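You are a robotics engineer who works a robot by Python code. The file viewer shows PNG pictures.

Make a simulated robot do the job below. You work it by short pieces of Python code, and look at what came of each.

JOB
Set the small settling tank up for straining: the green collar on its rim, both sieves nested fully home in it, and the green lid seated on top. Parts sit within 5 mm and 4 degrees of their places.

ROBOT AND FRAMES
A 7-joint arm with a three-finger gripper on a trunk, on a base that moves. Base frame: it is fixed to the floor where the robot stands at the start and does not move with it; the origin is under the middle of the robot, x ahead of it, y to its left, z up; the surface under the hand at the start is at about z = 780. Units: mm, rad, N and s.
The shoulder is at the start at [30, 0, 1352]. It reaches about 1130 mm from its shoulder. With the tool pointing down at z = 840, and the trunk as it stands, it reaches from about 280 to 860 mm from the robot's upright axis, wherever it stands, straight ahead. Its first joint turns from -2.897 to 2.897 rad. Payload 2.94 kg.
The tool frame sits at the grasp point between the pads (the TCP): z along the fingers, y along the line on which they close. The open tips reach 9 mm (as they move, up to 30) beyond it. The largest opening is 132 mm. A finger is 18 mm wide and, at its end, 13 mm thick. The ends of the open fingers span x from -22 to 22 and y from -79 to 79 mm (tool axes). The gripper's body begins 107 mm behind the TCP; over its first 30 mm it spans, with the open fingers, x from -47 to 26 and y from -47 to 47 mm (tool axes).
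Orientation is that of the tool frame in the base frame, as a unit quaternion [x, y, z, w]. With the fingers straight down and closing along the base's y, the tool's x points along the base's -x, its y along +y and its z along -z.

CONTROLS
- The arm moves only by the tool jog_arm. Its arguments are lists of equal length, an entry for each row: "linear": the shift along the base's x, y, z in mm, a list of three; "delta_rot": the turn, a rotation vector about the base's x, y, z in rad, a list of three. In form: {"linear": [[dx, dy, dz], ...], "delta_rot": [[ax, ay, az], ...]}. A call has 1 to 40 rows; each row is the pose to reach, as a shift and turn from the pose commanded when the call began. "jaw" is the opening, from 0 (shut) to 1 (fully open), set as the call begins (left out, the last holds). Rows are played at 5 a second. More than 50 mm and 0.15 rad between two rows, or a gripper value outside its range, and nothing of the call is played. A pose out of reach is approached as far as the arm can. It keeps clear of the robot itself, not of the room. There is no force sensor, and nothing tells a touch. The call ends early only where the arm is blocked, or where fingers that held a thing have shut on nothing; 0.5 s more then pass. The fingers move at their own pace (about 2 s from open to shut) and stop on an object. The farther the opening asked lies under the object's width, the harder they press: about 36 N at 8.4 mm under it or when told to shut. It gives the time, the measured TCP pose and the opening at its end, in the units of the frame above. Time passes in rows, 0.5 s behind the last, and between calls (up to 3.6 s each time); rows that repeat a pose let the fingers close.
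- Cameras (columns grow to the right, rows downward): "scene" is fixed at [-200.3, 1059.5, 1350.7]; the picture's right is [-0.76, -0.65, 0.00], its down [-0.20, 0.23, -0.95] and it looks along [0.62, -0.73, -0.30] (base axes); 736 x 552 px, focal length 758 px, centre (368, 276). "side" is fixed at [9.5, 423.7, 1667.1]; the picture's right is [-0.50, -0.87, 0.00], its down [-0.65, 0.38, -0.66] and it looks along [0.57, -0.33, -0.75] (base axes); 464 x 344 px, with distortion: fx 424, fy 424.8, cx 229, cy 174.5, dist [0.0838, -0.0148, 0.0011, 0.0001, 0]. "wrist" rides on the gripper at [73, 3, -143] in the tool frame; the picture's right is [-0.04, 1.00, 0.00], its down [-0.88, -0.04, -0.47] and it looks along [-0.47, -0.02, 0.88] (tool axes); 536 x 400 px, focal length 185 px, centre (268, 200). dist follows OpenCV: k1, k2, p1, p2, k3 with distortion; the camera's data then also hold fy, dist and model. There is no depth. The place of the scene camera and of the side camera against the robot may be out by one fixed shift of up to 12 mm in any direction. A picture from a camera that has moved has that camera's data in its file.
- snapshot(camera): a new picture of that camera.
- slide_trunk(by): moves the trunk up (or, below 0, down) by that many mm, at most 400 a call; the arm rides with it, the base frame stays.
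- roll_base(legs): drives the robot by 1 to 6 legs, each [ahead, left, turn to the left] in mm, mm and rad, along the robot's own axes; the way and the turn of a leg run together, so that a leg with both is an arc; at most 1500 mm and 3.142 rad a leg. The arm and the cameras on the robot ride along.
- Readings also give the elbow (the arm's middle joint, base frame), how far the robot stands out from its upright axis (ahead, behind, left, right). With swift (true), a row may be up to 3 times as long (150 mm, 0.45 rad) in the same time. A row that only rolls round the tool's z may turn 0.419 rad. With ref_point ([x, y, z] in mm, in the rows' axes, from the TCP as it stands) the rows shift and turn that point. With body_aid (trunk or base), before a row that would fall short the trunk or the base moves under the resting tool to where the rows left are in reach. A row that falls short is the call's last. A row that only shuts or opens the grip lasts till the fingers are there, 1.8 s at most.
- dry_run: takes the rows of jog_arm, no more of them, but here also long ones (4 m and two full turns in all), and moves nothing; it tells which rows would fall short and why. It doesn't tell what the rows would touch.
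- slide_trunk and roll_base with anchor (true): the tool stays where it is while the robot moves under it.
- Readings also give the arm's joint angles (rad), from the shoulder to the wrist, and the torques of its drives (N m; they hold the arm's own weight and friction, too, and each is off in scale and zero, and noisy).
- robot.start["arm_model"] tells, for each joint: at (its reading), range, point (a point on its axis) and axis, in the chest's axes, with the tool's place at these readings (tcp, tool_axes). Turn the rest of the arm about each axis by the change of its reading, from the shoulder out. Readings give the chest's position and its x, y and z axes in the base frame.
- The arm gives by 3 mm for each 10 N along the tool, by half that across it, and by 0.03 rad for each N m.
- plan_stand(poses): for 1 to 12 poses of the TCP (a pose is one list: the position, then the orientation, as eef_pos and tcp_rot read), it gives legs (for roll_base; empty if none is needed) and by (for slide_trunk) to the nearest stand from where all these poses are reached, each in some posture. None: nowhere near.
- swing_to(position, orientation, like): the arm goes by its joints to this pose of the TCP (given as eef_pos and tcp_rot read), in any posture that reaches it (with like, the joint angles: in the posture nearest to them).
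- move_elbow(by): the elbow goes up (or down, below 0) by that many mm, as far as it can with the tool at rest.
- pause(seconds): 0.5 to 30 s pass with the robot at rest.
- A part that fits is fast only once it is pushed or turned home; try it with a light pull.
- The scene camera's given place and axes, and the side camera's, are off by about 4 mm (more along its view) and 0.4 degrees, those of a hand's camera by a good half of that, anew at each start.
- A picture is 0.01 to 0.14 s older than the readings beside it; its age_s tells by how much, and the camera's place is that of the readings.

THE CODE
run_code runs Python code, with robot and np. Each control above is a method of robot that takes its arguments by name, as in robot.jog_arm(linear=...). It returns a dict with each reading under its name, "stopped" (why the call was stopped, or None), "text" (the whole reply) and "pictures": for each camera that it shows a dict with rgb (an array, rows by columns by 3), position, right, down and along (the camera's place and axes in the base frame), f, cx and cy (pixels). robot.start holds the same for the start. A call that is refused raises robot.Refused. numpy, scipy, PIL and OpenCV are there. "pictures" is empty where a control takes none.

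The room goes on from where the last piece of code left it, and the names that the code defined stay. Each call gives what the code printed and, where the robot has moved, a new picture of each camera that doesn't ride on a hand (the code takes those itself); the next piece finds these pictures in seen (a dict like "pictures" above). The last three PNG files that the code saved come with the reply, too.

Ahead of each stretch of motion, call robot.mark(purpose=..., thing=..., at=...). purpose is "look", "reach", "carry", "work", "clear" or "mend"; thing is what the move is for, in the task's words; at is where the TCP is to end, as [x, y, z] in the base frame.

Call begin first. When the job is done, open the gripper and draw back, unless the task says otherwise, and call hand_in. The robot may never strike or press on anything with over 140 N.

Request:
begin()

```text
The code runs in /workdir/runs/start0.
t: 0.0
eef_pos: [460.7, -273.2, 1131.8]
tcp_rot: [0.0, 1.0, 0.0, 0.0]
finger_gap: 131.8
joint angles: [0.552, 0.225, 0.463, 1.834, -0.007, 0.613, -0.546]
joint torques: [-0.51, -23.56, -18.79, -7.58, 0.04, -0.13, 0.22]
elbow: [221.2, -113.3, 1717.1]
trunk travel left (down, up): [-415.0, 125.0]
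robot x, y, heading: [-0.3, -0.8, -0.002]
stands out: [527.0, 270.0, 270.0, 361.0]
chest position: [7.2, -11.0, 1352.3]
chest axes: [[1.0, 0.0002, -0.0054], [-0.0001, 1.0, 0.0085], [0.0054, -0.0085, 0.9999]]
at 0 s; pictures: scene, side
```

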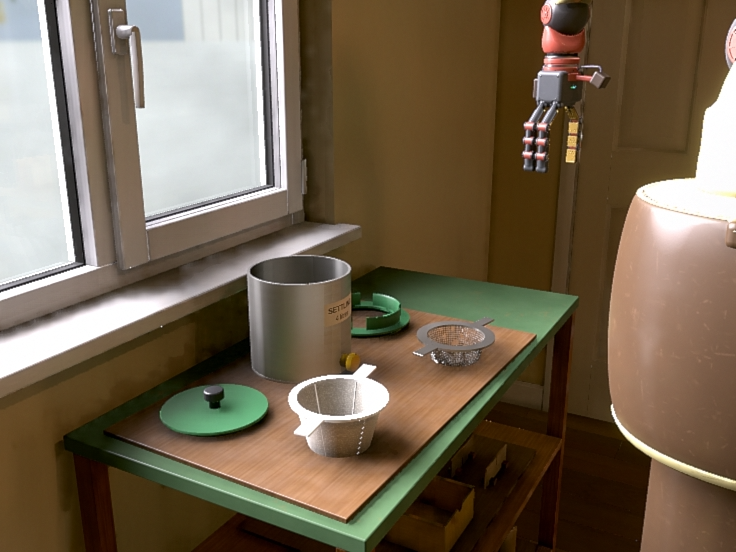

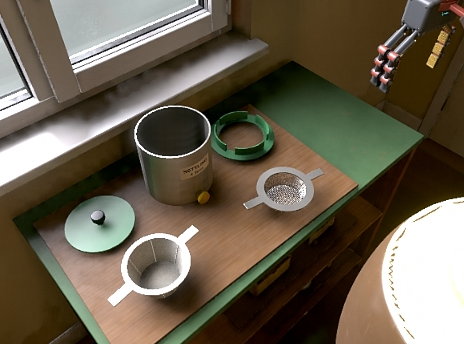

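```python
from PIL import Image
import cv2
print(robot.start.keys())
print(robot.start['arm_model'])
P=robot.start['pictures']
for k,v in P.items():
    print(k,{a:b for a,b in v.items() if a!='rgb'}, v['rgb'].shape)
def crop(p,box,s,name):
    im=Image.fromarray(np.asarray(p['rgb']).astype(np.uint8)).crop(box)
    im=im.resize((im.width*s,im.height*s),Image.BICUBIC); im.save(name)
crop(P['scene'],(140,230,540,480),4,'a.png')
crop(P['side'],(50,90,350,320),5,'b.png')
w=robot.snapshot(camera='wrist')
print(w.keys())
print({a:b for a,b in w['pictures']['wrist'].items() if a!='rgb'})
crop(w['pictures']['wrist'],(0,0,536,400),2,'c.png')
```

```text
dict_keys(['stopped', 'text', 't', 'eef_pos', 'tcp_rot', 'finger_gap', 'joint angles', 'joint torques', 'elbow', 'trunk travel left (down, up)', 'robot x, y, heading', 'stands out', 'chest position', 'chest axes', 'pictures', 'arm_model'])
{'at': [0.55205, 0.22445, 0.46251, 1.83399, -0.00628, 0.61296, -0.54699], 'range': [[-2.86234, 2.86234], [-1.46608, 2.05949], [-0.45379, 1.65806], [0.03491, 2.56563], [-2.86234, 2.86234], [-2.00713, 2.00713], [-3.00197, 3.00197]], 'point': [[23.6, 10.0, -178.3], [22.7, 11.5, -0.3], [63.9, -12.8, 218.2], [211.2, -102.7, 366.3], [305.8, -161.4, 284.0], [446.1, -249.0, 57.1], [446.8, -250.1, -12.9]], 'axis': [[0.0054, -0.0085, -0.9999], [0.5244, 0.8514, -0.0044], [0.5244, 0.8514, -0.0044], [0.5244, 0.8514, -0.0044], [0.4995, -0.3119, -0.8082], [0.52, 0.8541, -0.0081], [0.01, -0.0156, -0.9998]], 'slides': [False, False, False, False, False, False, False], 'tcp': [448.7, -253.2, -210.8], 'tool_axes': [[-1.0, -0.0002, -0.01], [-0.0001, 0.9999, -0.0156], [0.01, -0.0156, -0.9998]]}
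scene {'position': array([-200.3, 1059.5, 1350.7]), 'right': array([-0.7635, -0.6458,  0.    ]), 'down': array([-0.1961,  0.2319, -0.9528]), 'along': array([ 0.6153, -0.7275, -0.3037]), 'f': 758.3, 'cx': 368.0, 'cy': 276.0, 'age_s': 0.032} (552, 736, 3)
wrist {'position': array([ 388. , -268.6, 1276.8]), 'right': array([0.0432, 0.9991, 0.0026]), 'down': array([ 0.8785, -0.0392,  0.4761]), 'along': array([ 0.4757, -0.0184, -0.8794]), 'f': 185.1, 'cx': 268.0, 'cy': 200.0, 'age_s': 0.048} (400, 536, 3)
side {'position': array([   9.5,  423.7, 1667.1]), 'right': array([-0.5006, -0.8657,  0.    ]), 'down': array([-0.6534,  0.3778, -0.6561]), 'along': array([ 0.5679, -0.3284, -0.7547]), 'f': 424.0, 'cx': 229.0, 'cy': 174.5, 'fy': 424.8, 'dist': array([ 0.0838, -0.0148,  0.0011,  0.0001,  0.    ]), 'model': 'radial', 'age_s': 0.024} (344, 464, 3)
dict_keys(['stopped', 'text', 'taken', 'pictures'])
{'position': array([ 388. , -268.6, 1276.8]), 'right': array([0.0432, 0.9991, 0.0026]), 'down': array([ 0.8785, -0.0392,  0.4761]), 'along': array([ 0.4757, -0.0184, -0.8794]), 'f': 185.1, 'cx': 268.0, 'cy': 200.0, 'age_s': 0.048}
at 0 s; pictures: a.png, b.png, c.png
```

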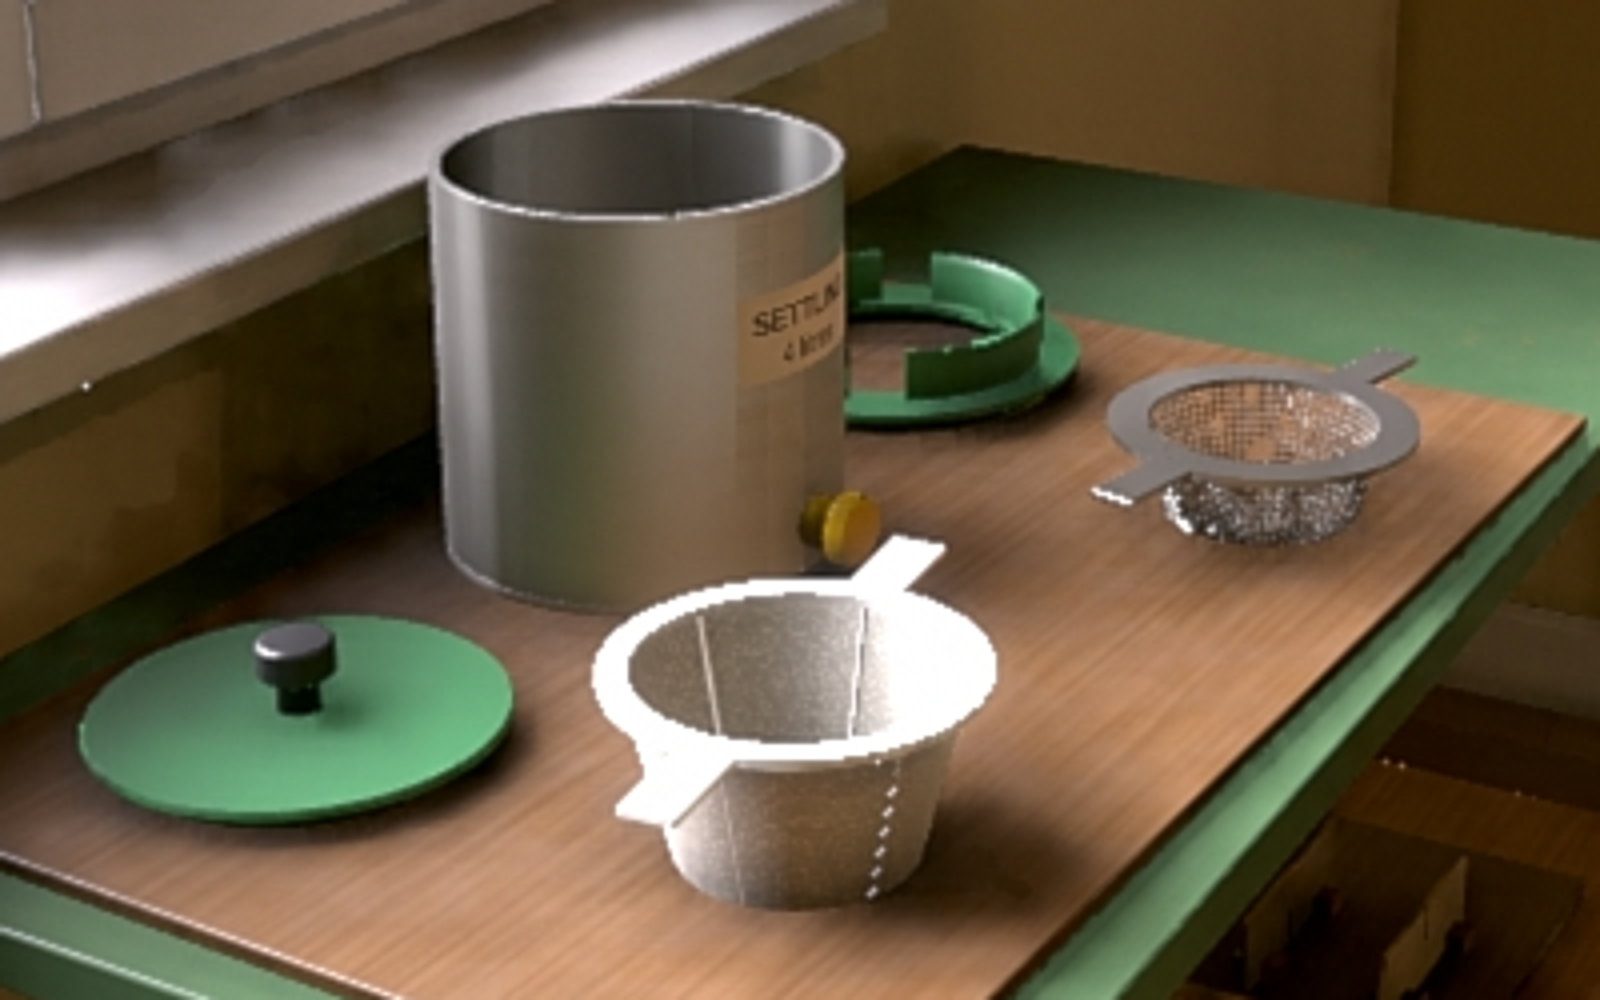

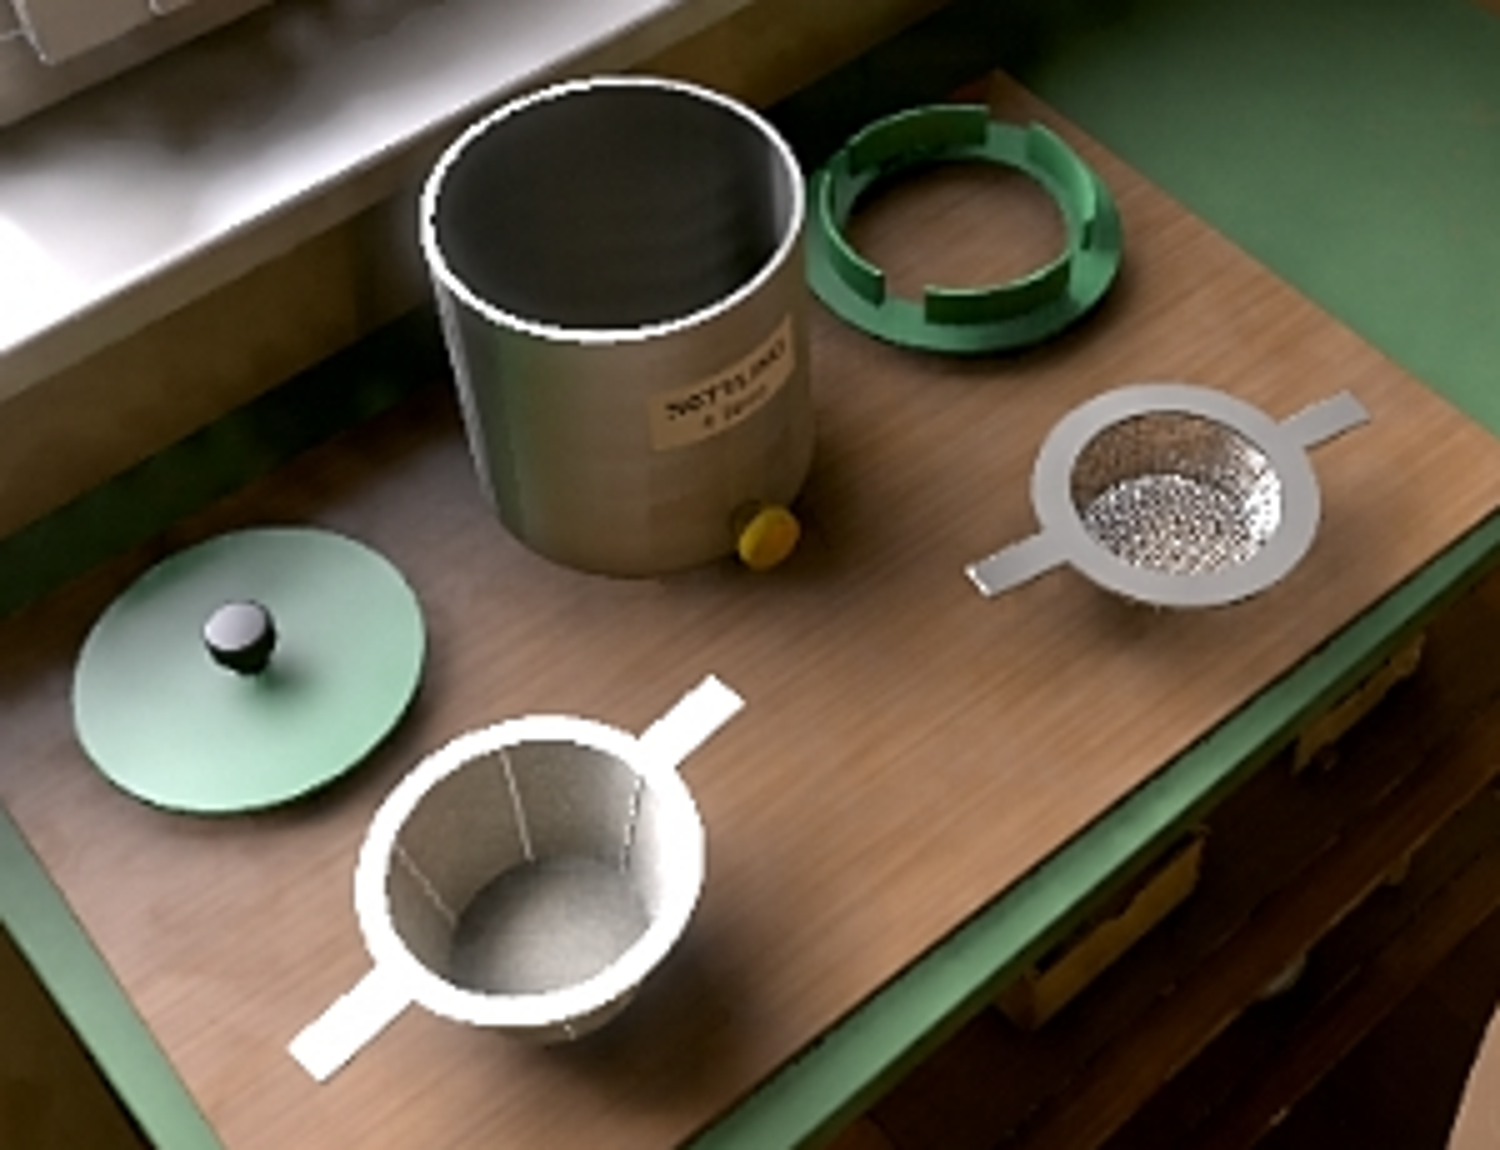

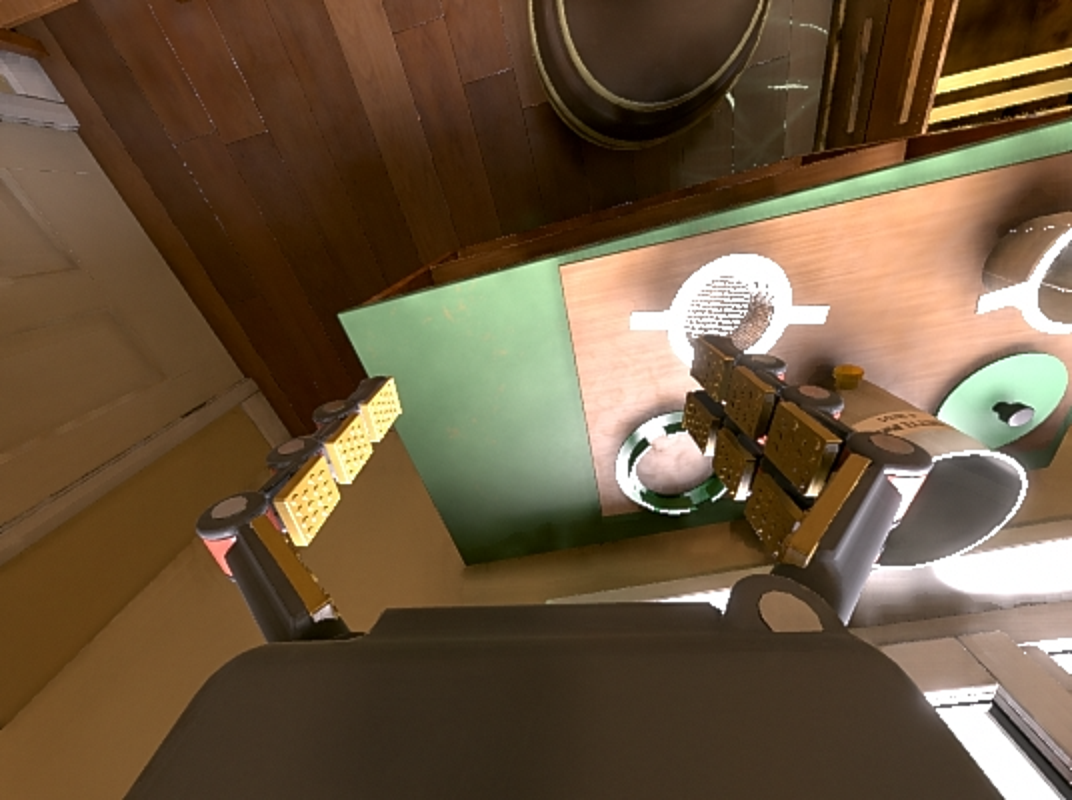

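```python
P0={k:dict(v) for k,v in P.items()}
P0['wrist']=w['pictures']['wrist']
def proj(p,X):
    X=np.atleast_2d(np.asarray(X,float))-p['position']
    z=X@p['along']; x=X@p['right']/z; y=X@p['down']/z
    if 'dist' in p and p['dist'] is not None:
        k1,k2,p1,p2,k3=p['dist']; r2=x*x+y*y; d=1+k1*r2+k2*r2**2+k3*r2**3
        x,y=x*d+2*p1*x*y+p2*(r2+2*x*x), y*d+p1*(r2+2*y*y)+2*p2*x*y
    return np.c_[p['f']*x+p['cx'],p.get('fy',p['f'])*y+p['cy']]
def ray(p,uv):
    uv=np.atleast_2d(np.asarray(uv,float))
    x=(uv[:,0]-p['cx'])/p['f']; y=(uv[:,1]-p['cy'])/p.get('fy',p['f'])
    if 'dist' in p and p['dist'] is not None:
        n=cv2.undistortPoints(np.c_[x,y].reshape(-1,1,2),np.eye(3),np.array(p['dist'])).reshape(-1,2); x,y=n.T
    d=x[:,None]*p['right']+y[:,None]*p['down']+p['along']
    return d/np.linalg.norm(d,axis=1)[:,None]
def onz(p,uv,z):
    d=ray(p,uv); t=(z-p['position'][2])/d[:,2]
    return p['position']+t[:,None]*d
def tri(*obs):
    A=np.zeros((3,3));b=np.zeros(3)
    for p,uv in obs:
        d=ray(p,uv)[0];M=np.eye(3)-np.outer(d,d);A+=M;b+=M@p['position']
    X=np.linalg.solve(A,b)
    return X.round(1),[ (proj(p,X)[0]-uv).round(1) for p,uv in obs]
from PIL import ImageDraw
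def view(p,box,s,name,curves=(),pts=(),gamma=1.0,grid=10):
    a=np.asarray(p['rgb']).astype(float)/255
    im=Image.fromarray((a**gamma*255).astype(np.uint8)).crop(box)
    im=im.resize((im.width*s,im.height*s),Image.BICUBIC)
    d=ImageDraw.Draw(im)
    T=lambda uv:[((u-box[0]+.5)*s,(v-box[1]+.5)*s) for u,v in uv]
    if grid:
        for u in range(-(-box[0]//grid)*grid,box[2],grid):
            x=(u-box[0]+.5)*s; d.line([(x,0),(x,8)],fill='yellow'); d.text((x+2,8),str(u),fill='yellow')
        for v in range(-(-box[1]//grid)*grid,box[3],grid):
            y=(v-box[1]+.5)*s; d.line([(0,y),(8,y)],fill='yellow'); d.text((10,y-4),str(v),fill='yellow')
    cols=['red','cyan','magenta','yellow','orange','blue','lime']
    for i,c in enumerate(curves):
        d.line(T(proj(p,c)),fill=cols[i%7],width=1)
    for q in pts:
        (x,y),=T(proj(p,q)); d.ellipse([x-3,y-3,x+3,y+3],outline='red')
    im.save(name)
def circ(x,y,z,r,n=90,a0=0,a1=2*np.pi):
    t=np.linspace(a0,a1,n); return np.c_[x+r*np.cos(t),y+r*np.sin(t),np.full(n,z)]
view(P0['scene'],(335,280,425,345),14,'a.png',gamma=0.7)
view(P0['side'],(203,103,283,168),14,'b.png',gamma=0.7)
view(P0['wrist'],(298,195,378,265),14,'c.png',gamma=0.8)
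```

```text
at 0 s; pictures: a.png, b.png, c.png
```

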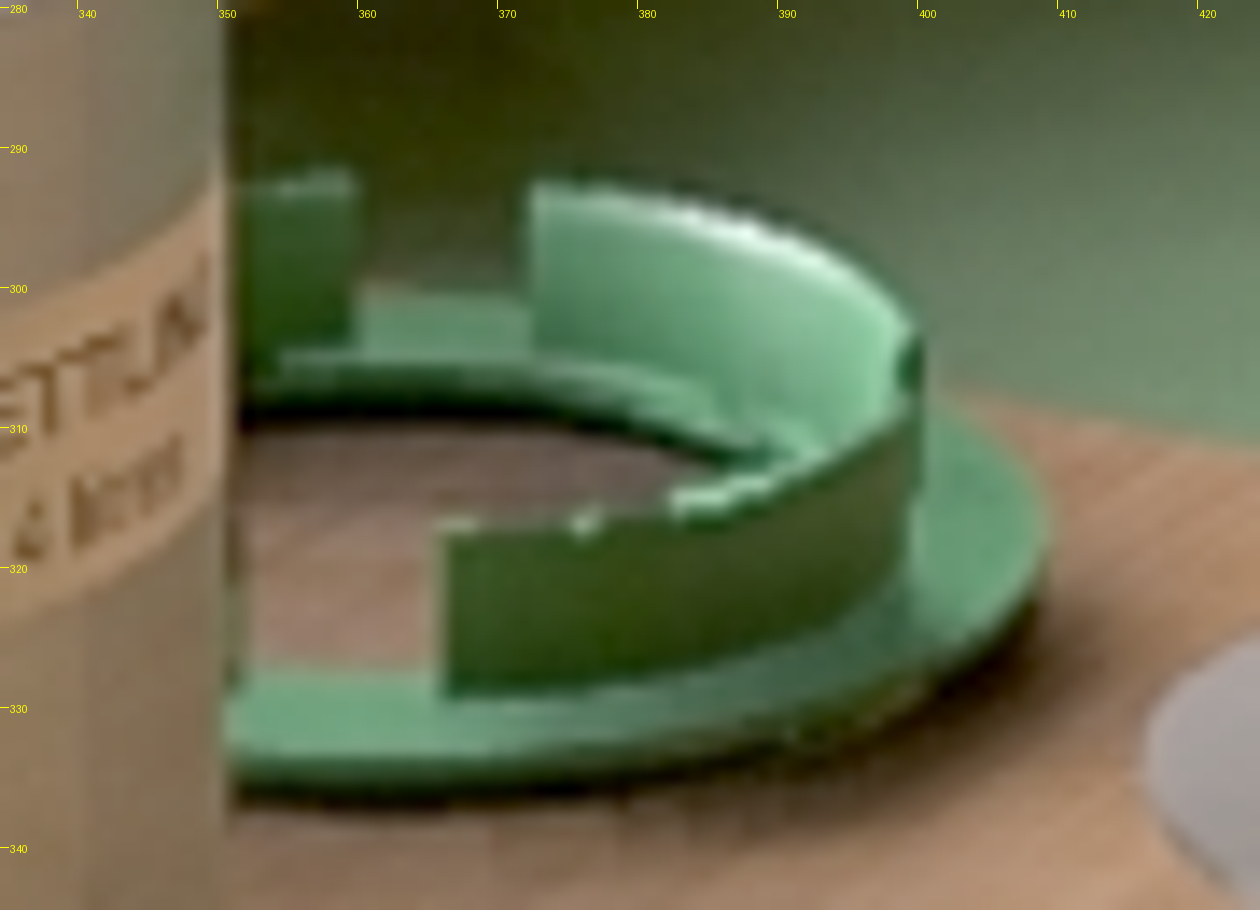

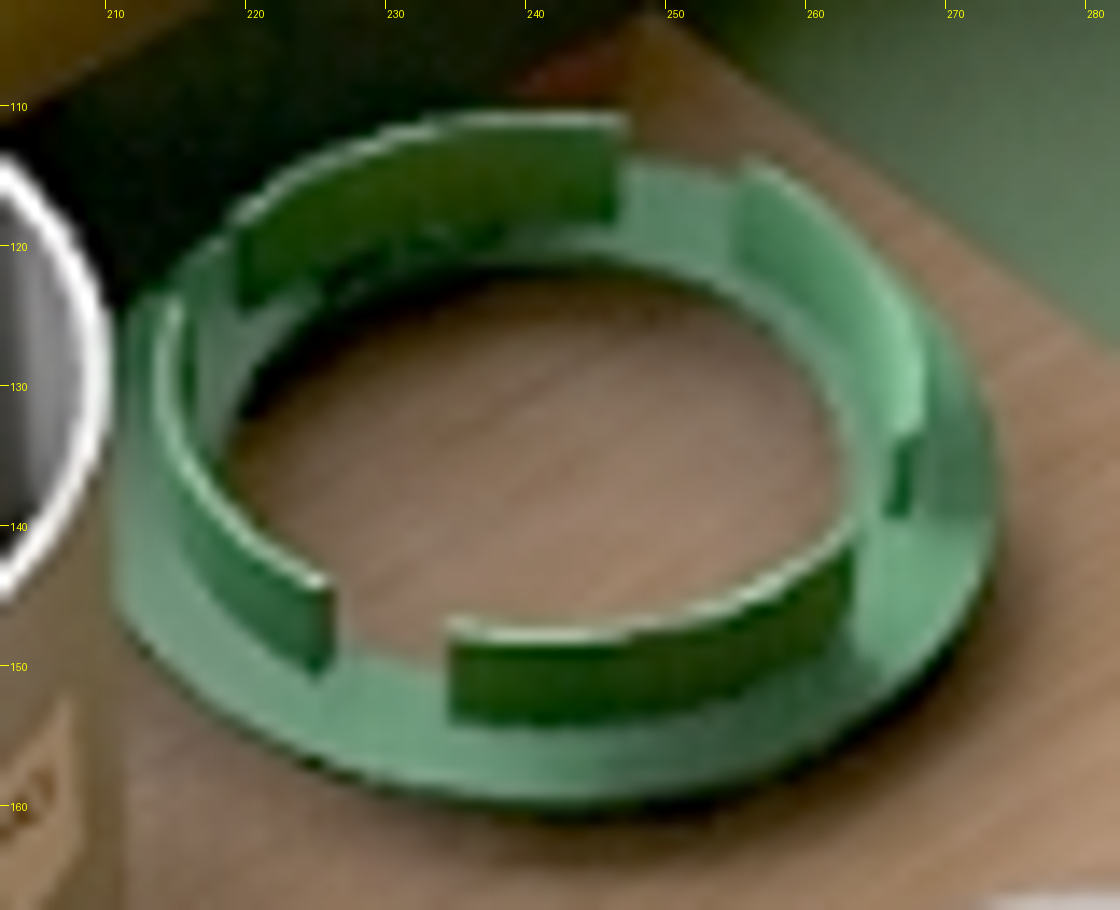

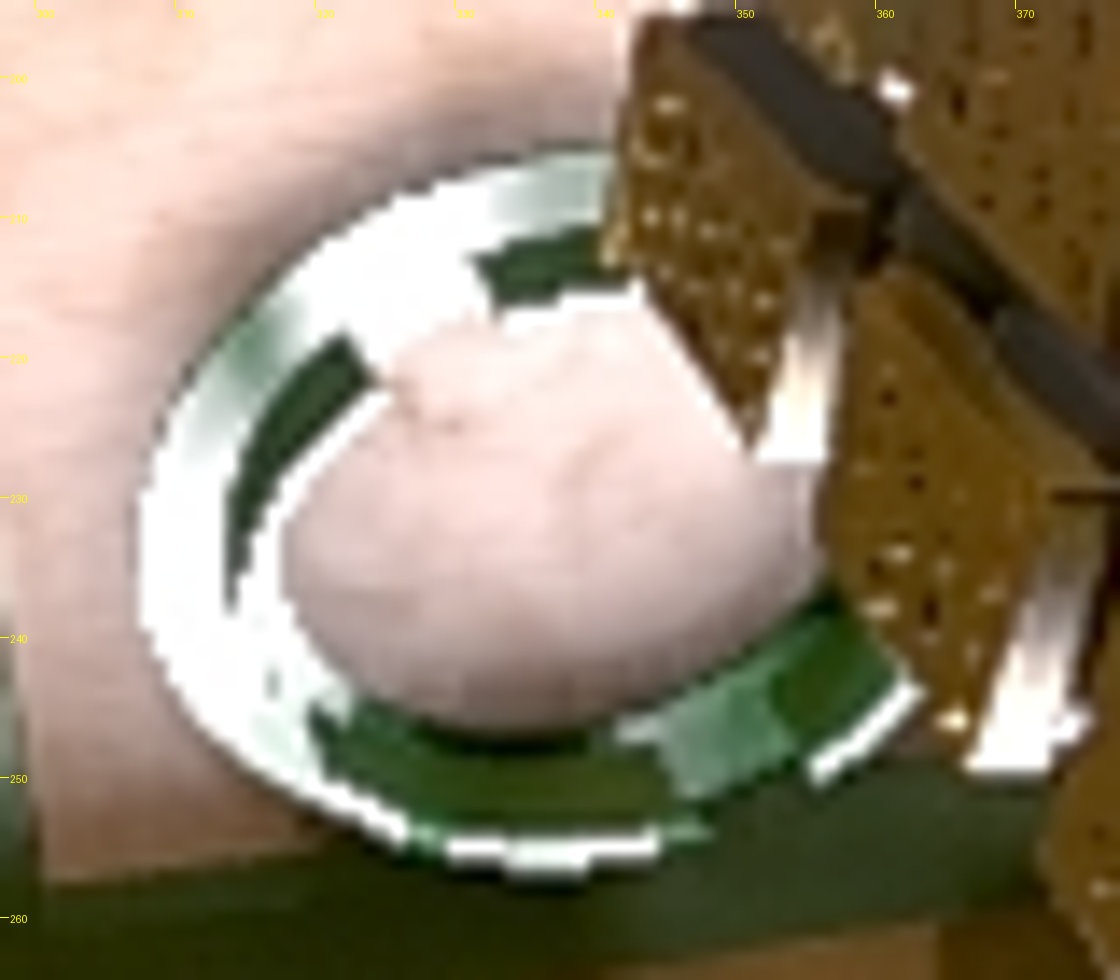

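```python
view(P0['scene'],(405,310,505,375),13,'a.png',gamma=0.9)
view(P0['side'],(236,158,332,220),13,'b.png',gamma=0.9)
view(P0['wrist'],(305,115,425,195),11,'c.png',gamma=1.5)
```

```text
at 0 s; pictures: a.png, b.png, c.png
```

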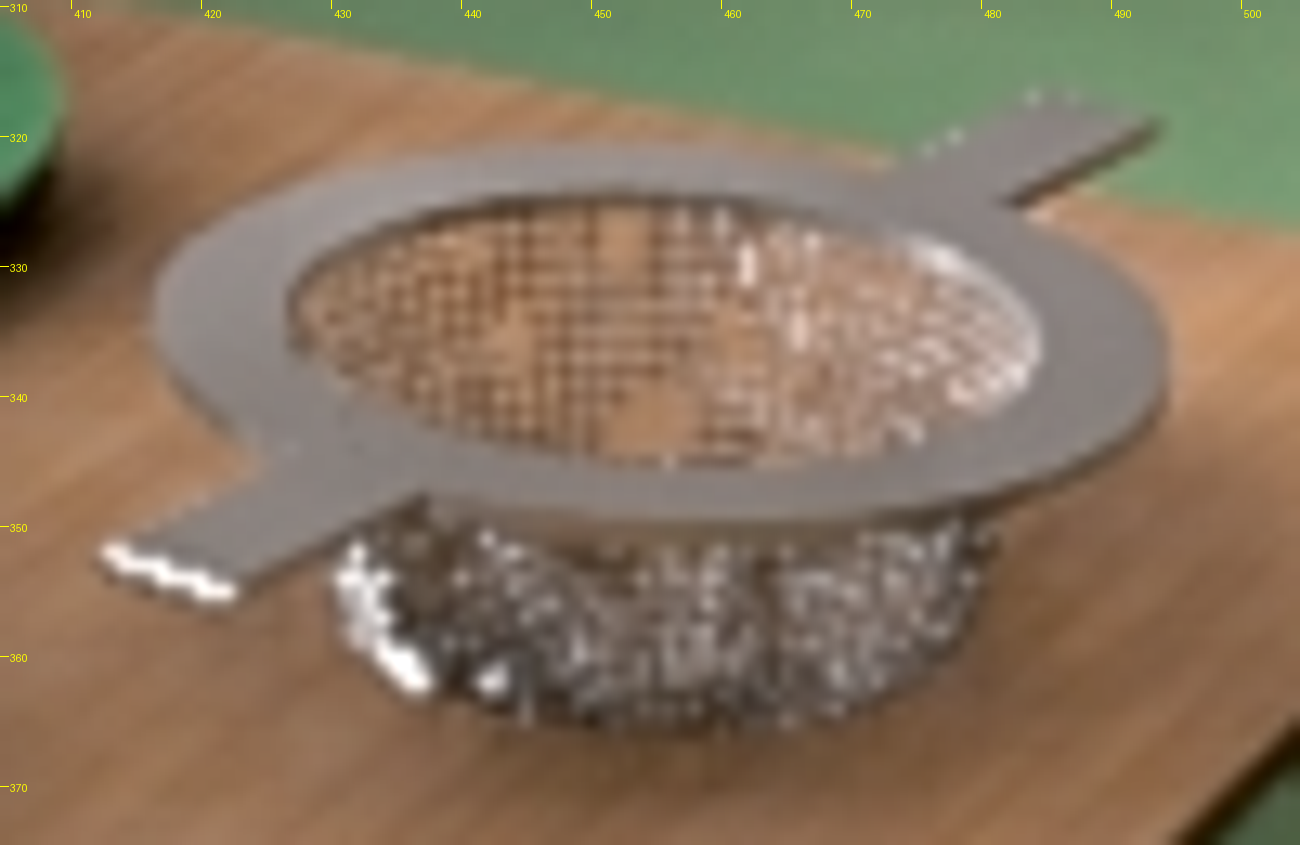

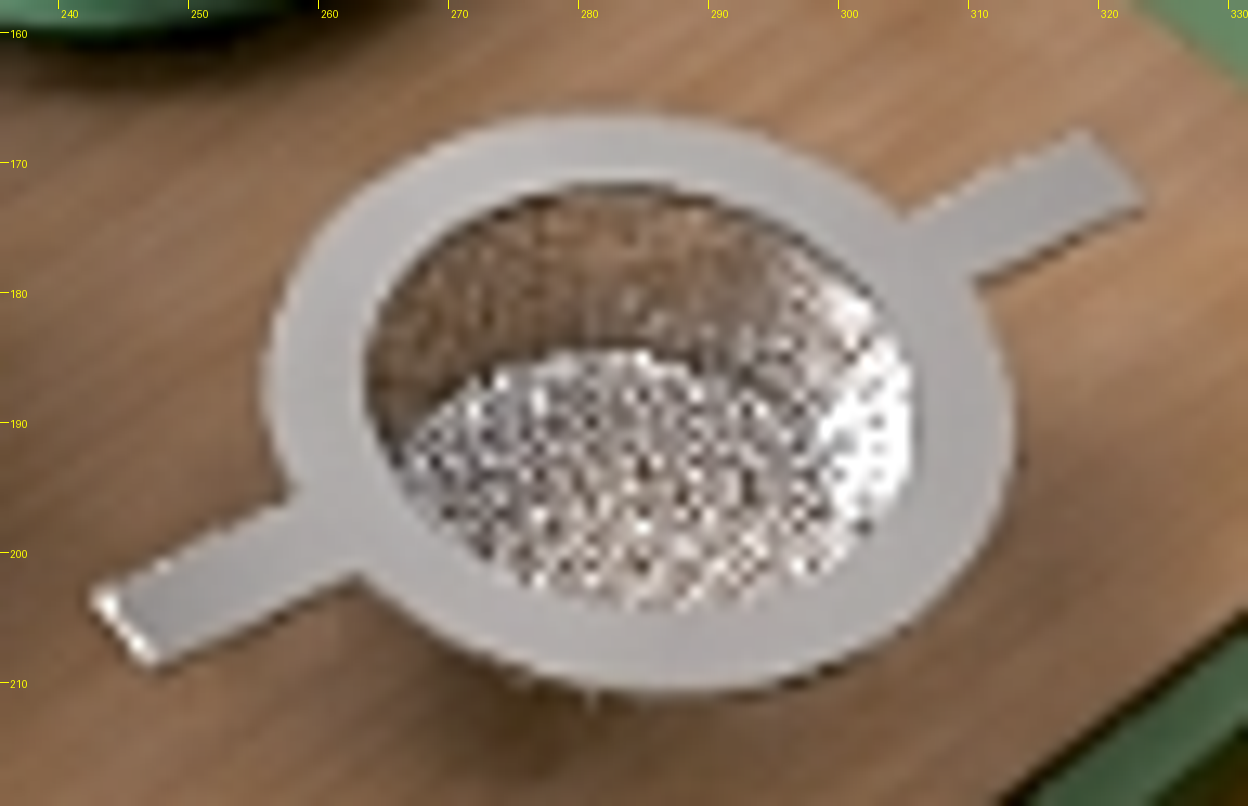

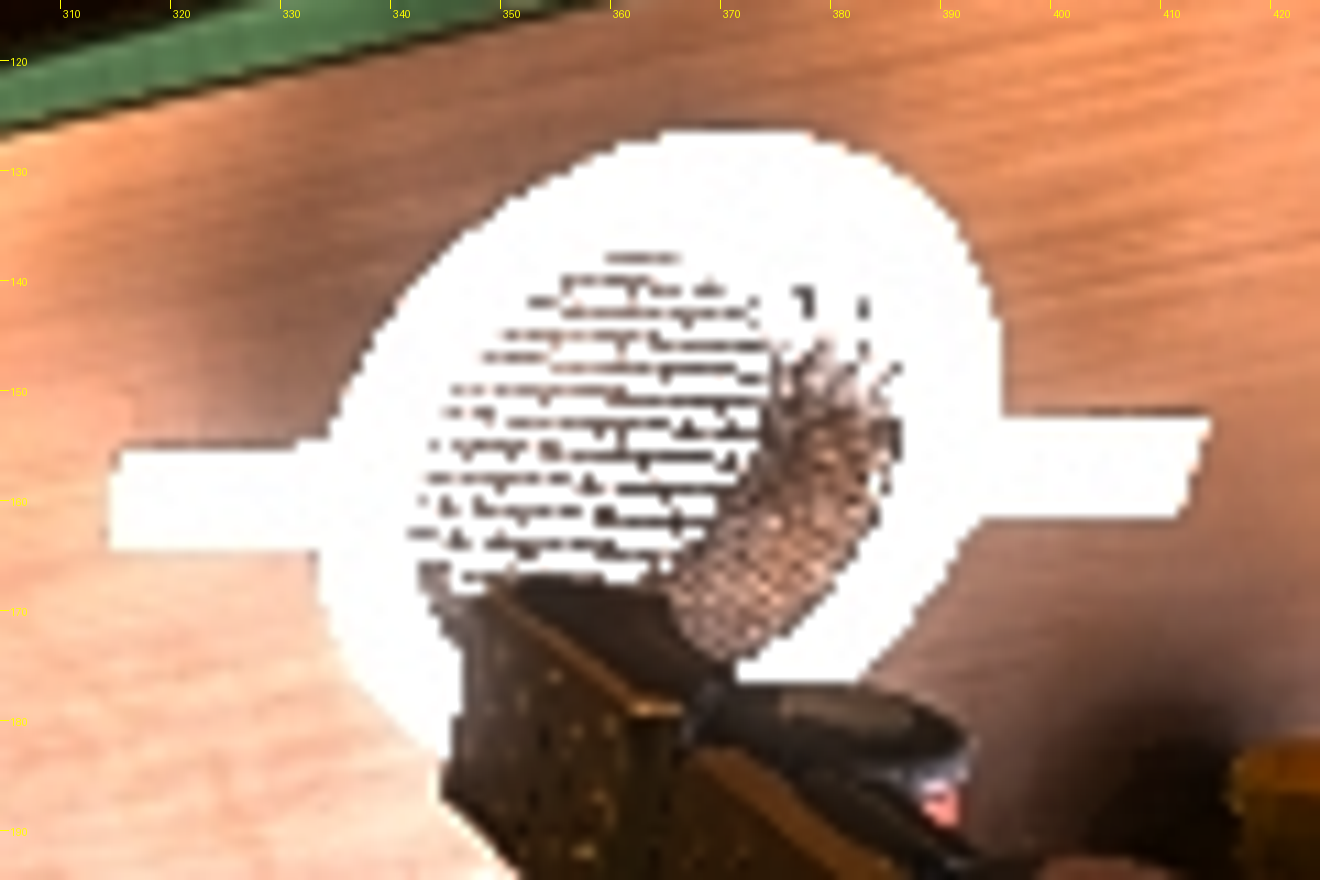

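```python
view(P0['scene'],(280,355,400,465),10,'a.png',gamma=1.2)
view(P0['side'],(100,218,210,313),11,'b.png',gamma=1.2)
view(P0['wrist'],(400,95,536,295),6,'c.png',gamma=1.2)
```

```text
at 0 s; pictures: a.png, b.png, c.png
```

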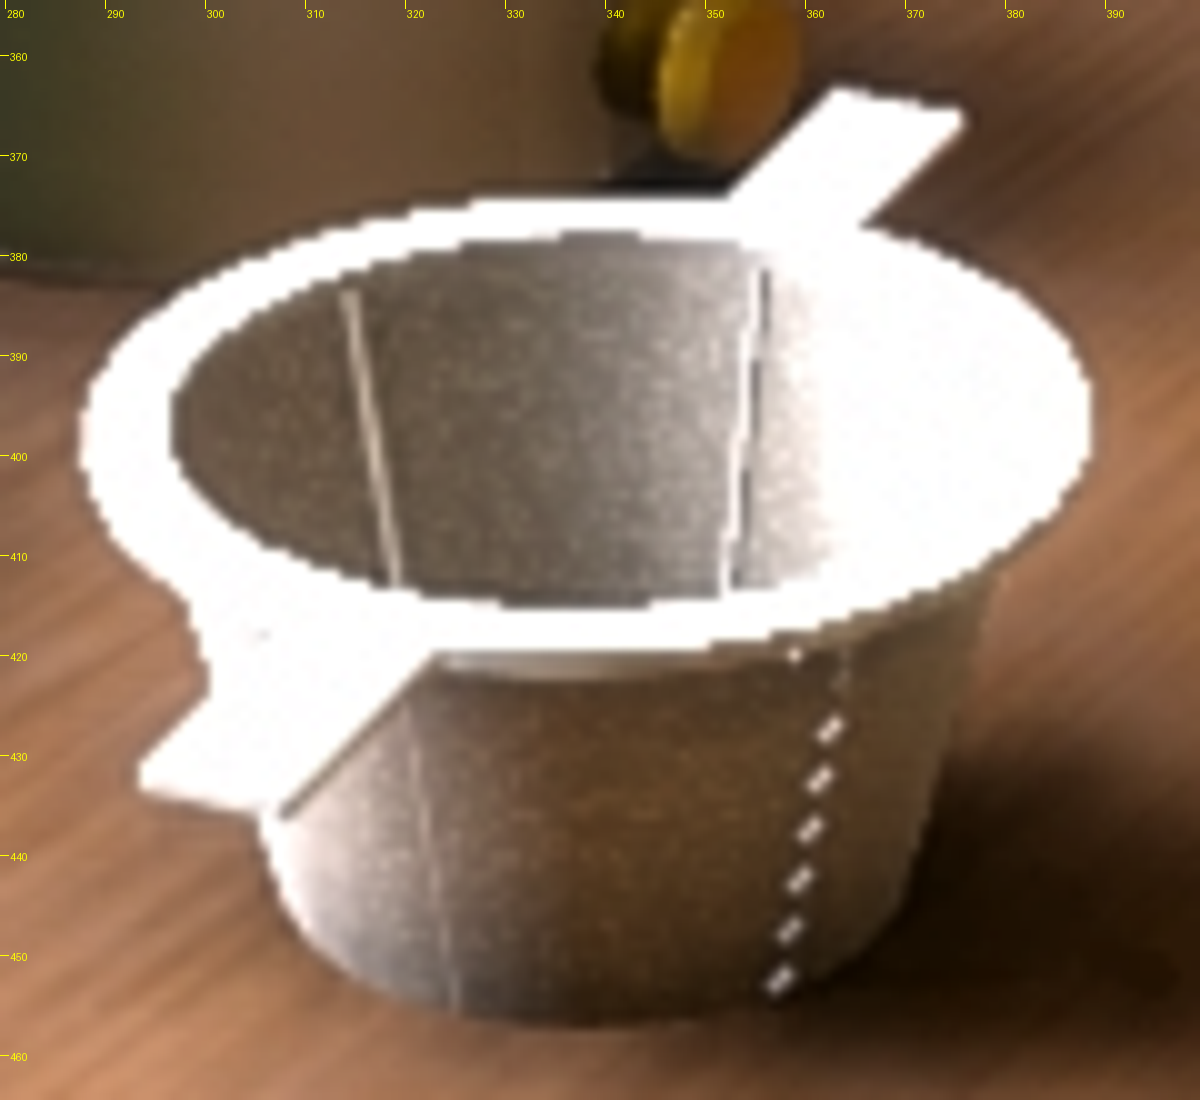

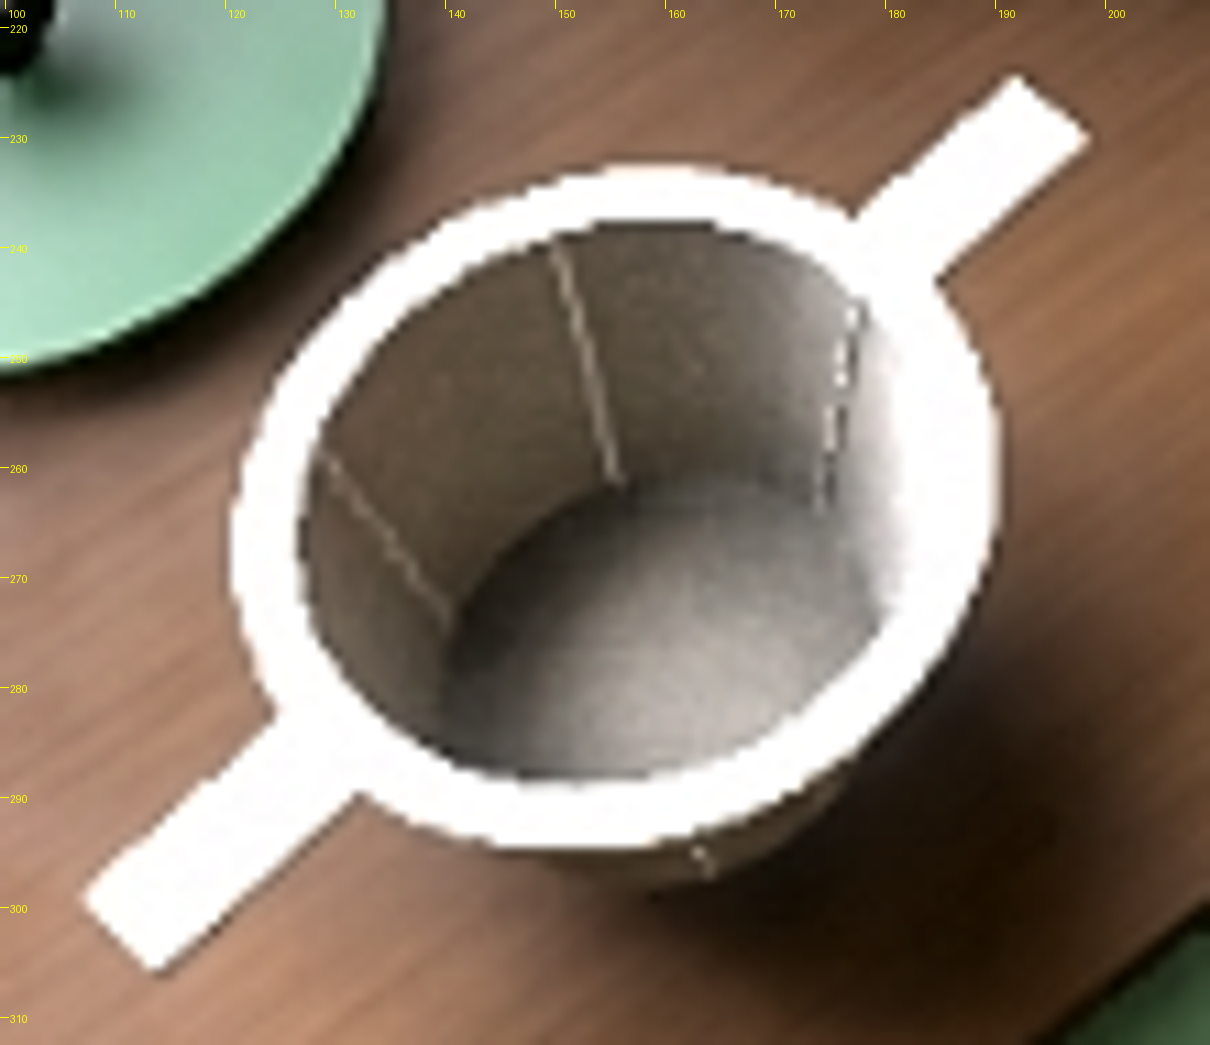

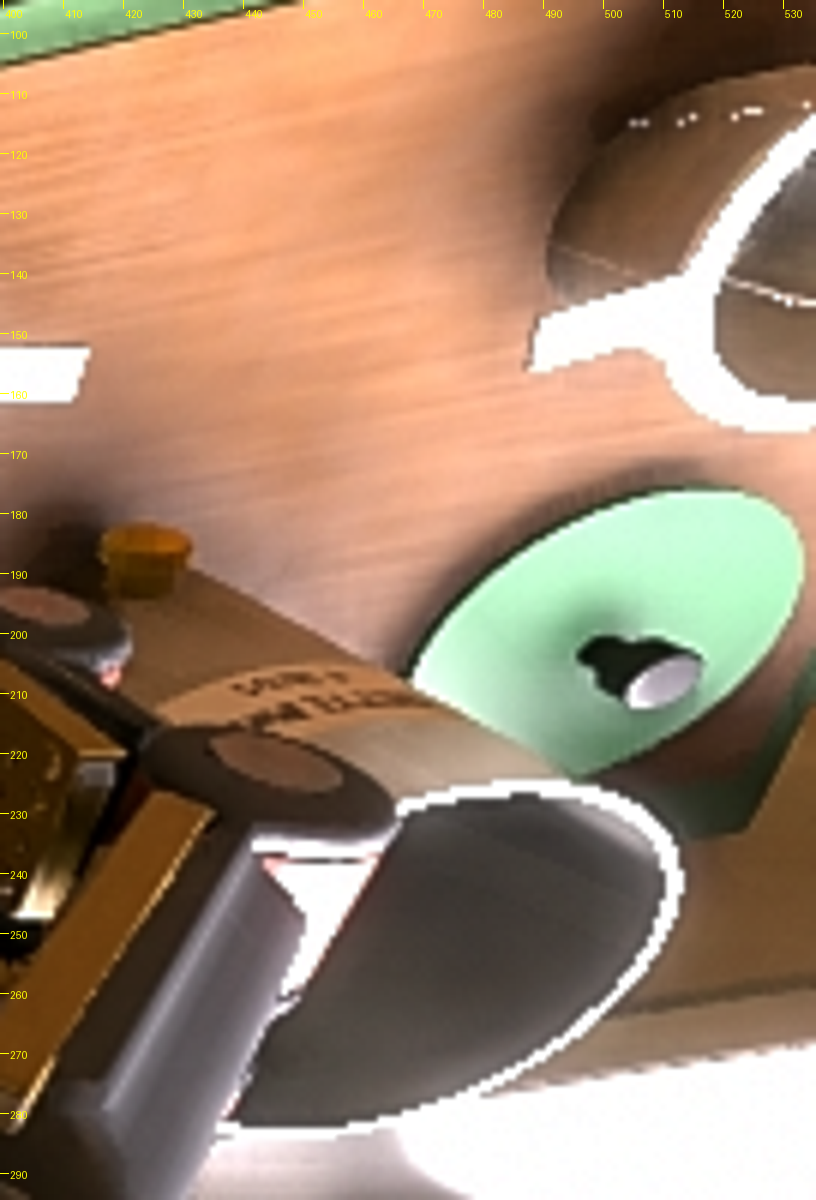

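```python
view(P0['scene'],(150,375,280,445),10,'a.png',gamma=0.7)
view(P0['side'],(55,188,145,263),12,'b.png',gamma=0.8)
view(P0['scene'],(238,245,370,395),8,'c.png',gamma=0.8)
```

```text
at 0 s; pictures: a.png, b.png, c.png
```

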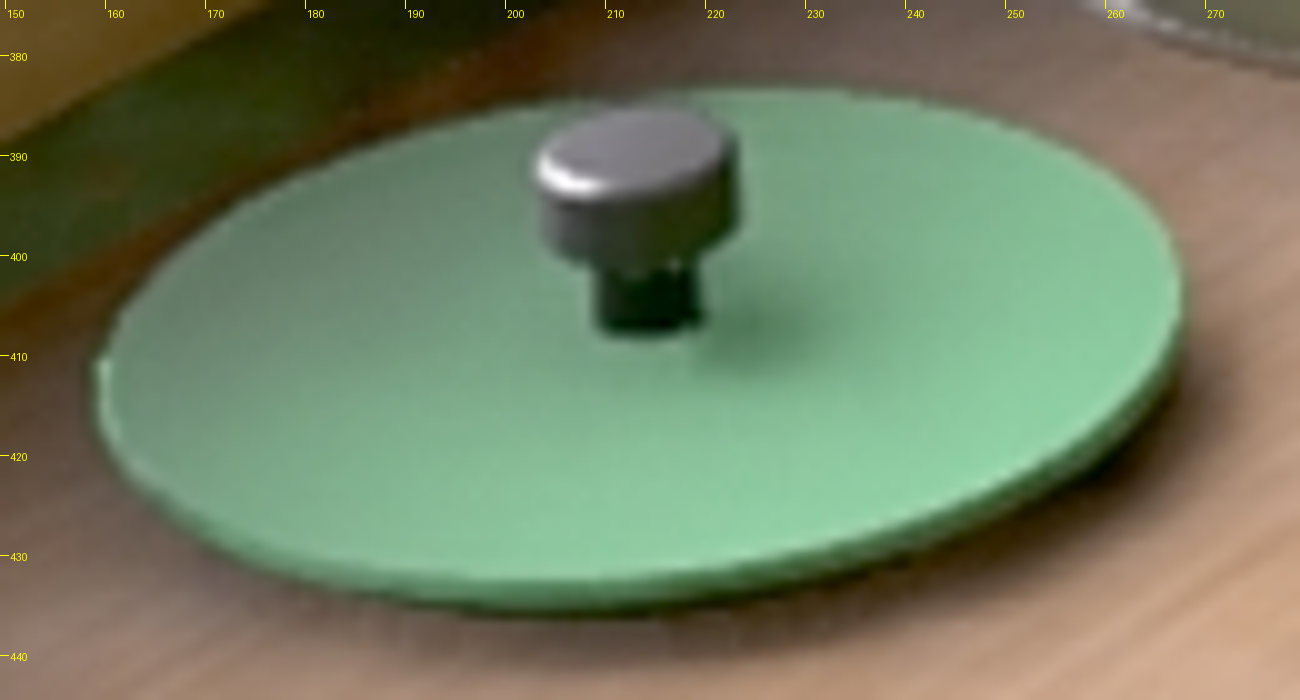

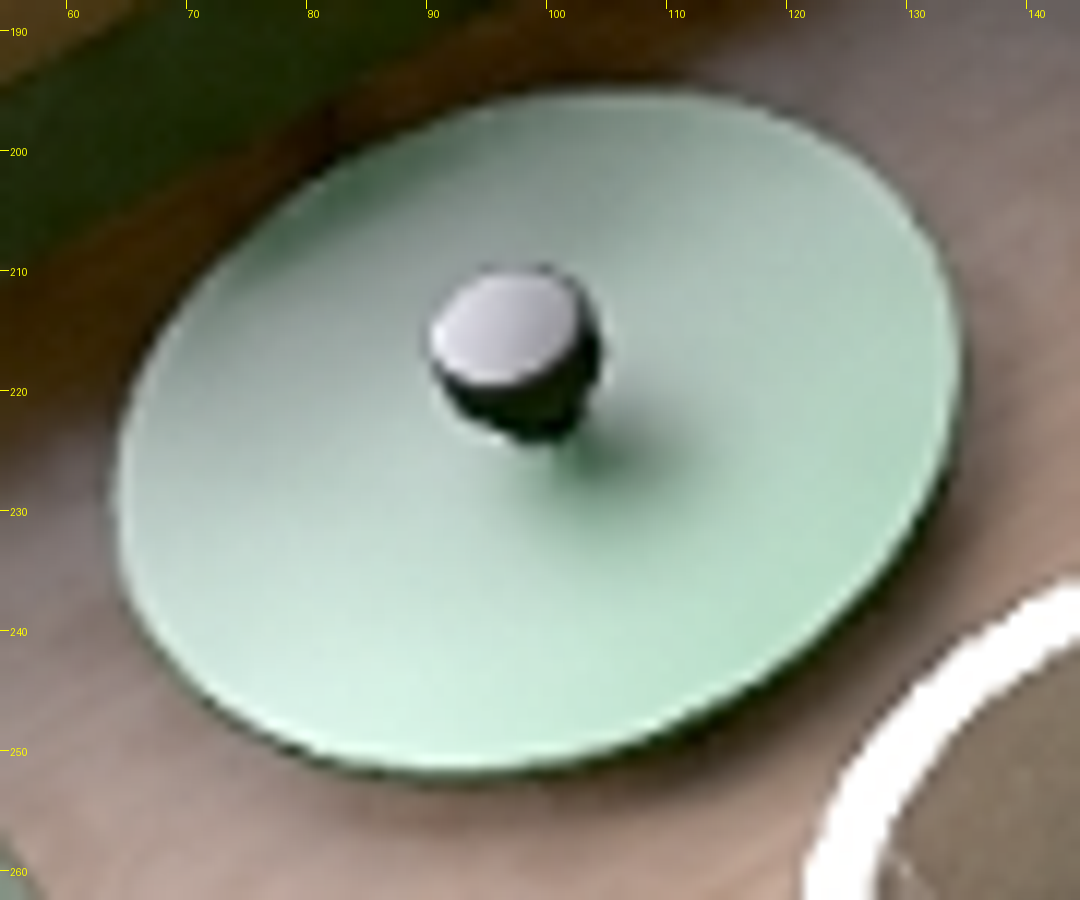

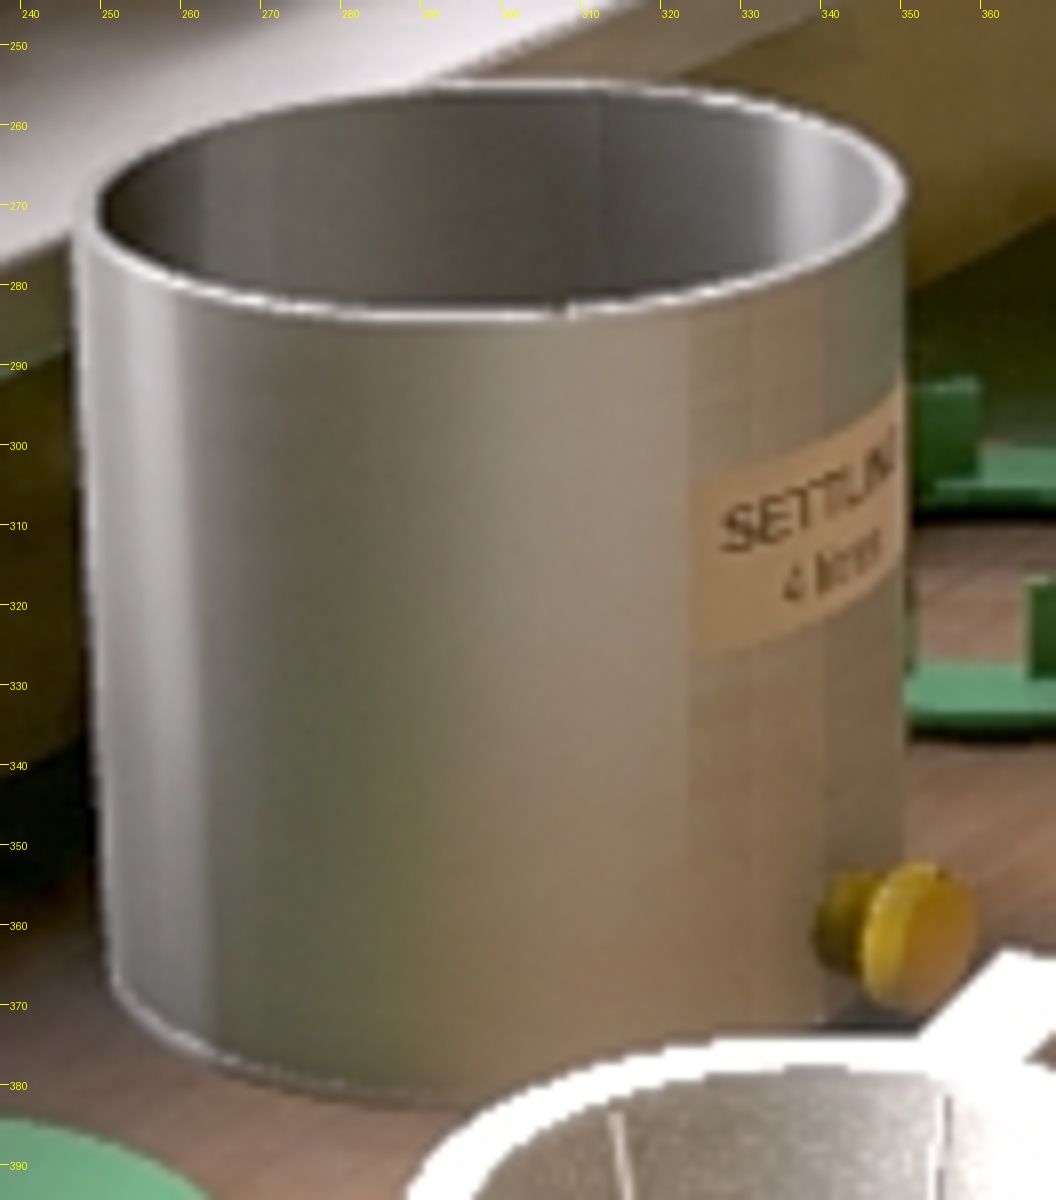

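```python
def C(box,s,pts): return np.array(pts,float)/s+np.array(box[:2])-0.5
S,D,W=P0['scene'],P0['side'],P0['wrist']
for p in (S,W): p['cx']-=0.5;p['cy']-=0.5
# small sieve tab corners: order: +y tab (+x corner, -x corner), -y tab(+x,-x)
s_sm=C((405,310),13,[(100,548),(238,590),(1035,92),(1162,118)])
d_sm=C((236,158),13,[(90,598),(152,667),(1085,128),(1145,203)])
w_sm=C((305,115),11,[(1180,517),(1210,418),(108,548),(116,450)])
for i in range(4): print('small',tri((S,s_sm[i]),(D,d_sm[i]),(W,w_sm[i])), tri((S,s_sm[i]),(D,d_sm[i]))[0])
s_b=C((280,355),10,[(137,770),(275,812),(835,88),(965,112)])
d_b=C((100,218),11,[(82,897),(155,972),(1015,75),(1090,137)])
w_b=C((400,95),6,[(0,0),(0,0),(530,371),(540,316)])
for i in range(4): print('big',tri((S,s_b[i]),(D,d_b[i])), tri((S,s_b[i]),(D,d_b[i]),(W,w_b[i])) if i>1 else '')
kn=[(S,C((150,375),10,[(636,152)])[0]),(D,C((55,188),12,[(506,327)])[0]),(W,C((400,95),6,[(663,683)])[0])]
print('knob',tri(*kn))
view(D,(125,98,225,213),10,'a.png',gamma=0.8)
view(D,(0,40,440,344),3,'b.png',grid=20,gamma=0.7)
view(S,(50,250,600,552),3,'c.png',grid=20,gamma=0.7)
```

```text
small (array([535.4,  79.5, 828.5]), [array([-3.9, -4. ]), array([0.7, 2.1]), array([-1.6, -1.4])]) [539.9  72.2 820.3]
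small (array([513.8,  78.5, 828.9]), [array([-4.2, -4.4]), array([0.9, 2.8]), array([-1.8, -1.1])]) [519.6  69.9 819.5]
small (array([ 536.5, -158.7,  824.1]), [array([-3.2, -3.3]), array([0.8, 2.9]), array([-1.2, -0.3])]) [ 544.5 -171.6  814.2]
small (array([ 514.1, -157.9,  824.5]), [array([-3.5, -2.8]), array([1.4, 2.7]), array([-0.9, -0.1])]) [ 519.9 -167.3  817.3]
big (array([454.2, 444.3, 852.4]), [array([-3.2, -1.7]), array([1.9, 1.5])]) 
big (array([435.1, 437.8, 850.3]), [array([-3.3, -1.7]), array([1.9, 1.5])]) 
big (array([528.6, 217.2, 851. ]), [array([-3.3, -1.7]), array([2. , 1.6])]) (array([522.3, 223.7, 859.9]), [array([-3. , -4.5]), array([0.5, 2.6]), array([-2.2, -0.7])])
big (array([507.1, 210.6, 850.8]), [array([-3.4, -1.6]), array([2.1, 1.7])]) (array([501.3, 217. , 859.5]), [array([-3.2, -4.4]), array([0.5, 2.6]), array([-2.2, -0.8])])
knob (array([682.9, 397.8, 829.3]), [array([-3.9, -5.1]), array([0.8, 1.6]), array([-2.1, -1.8])])
at 0 s; pictures: a.png, b.png, c.png
```

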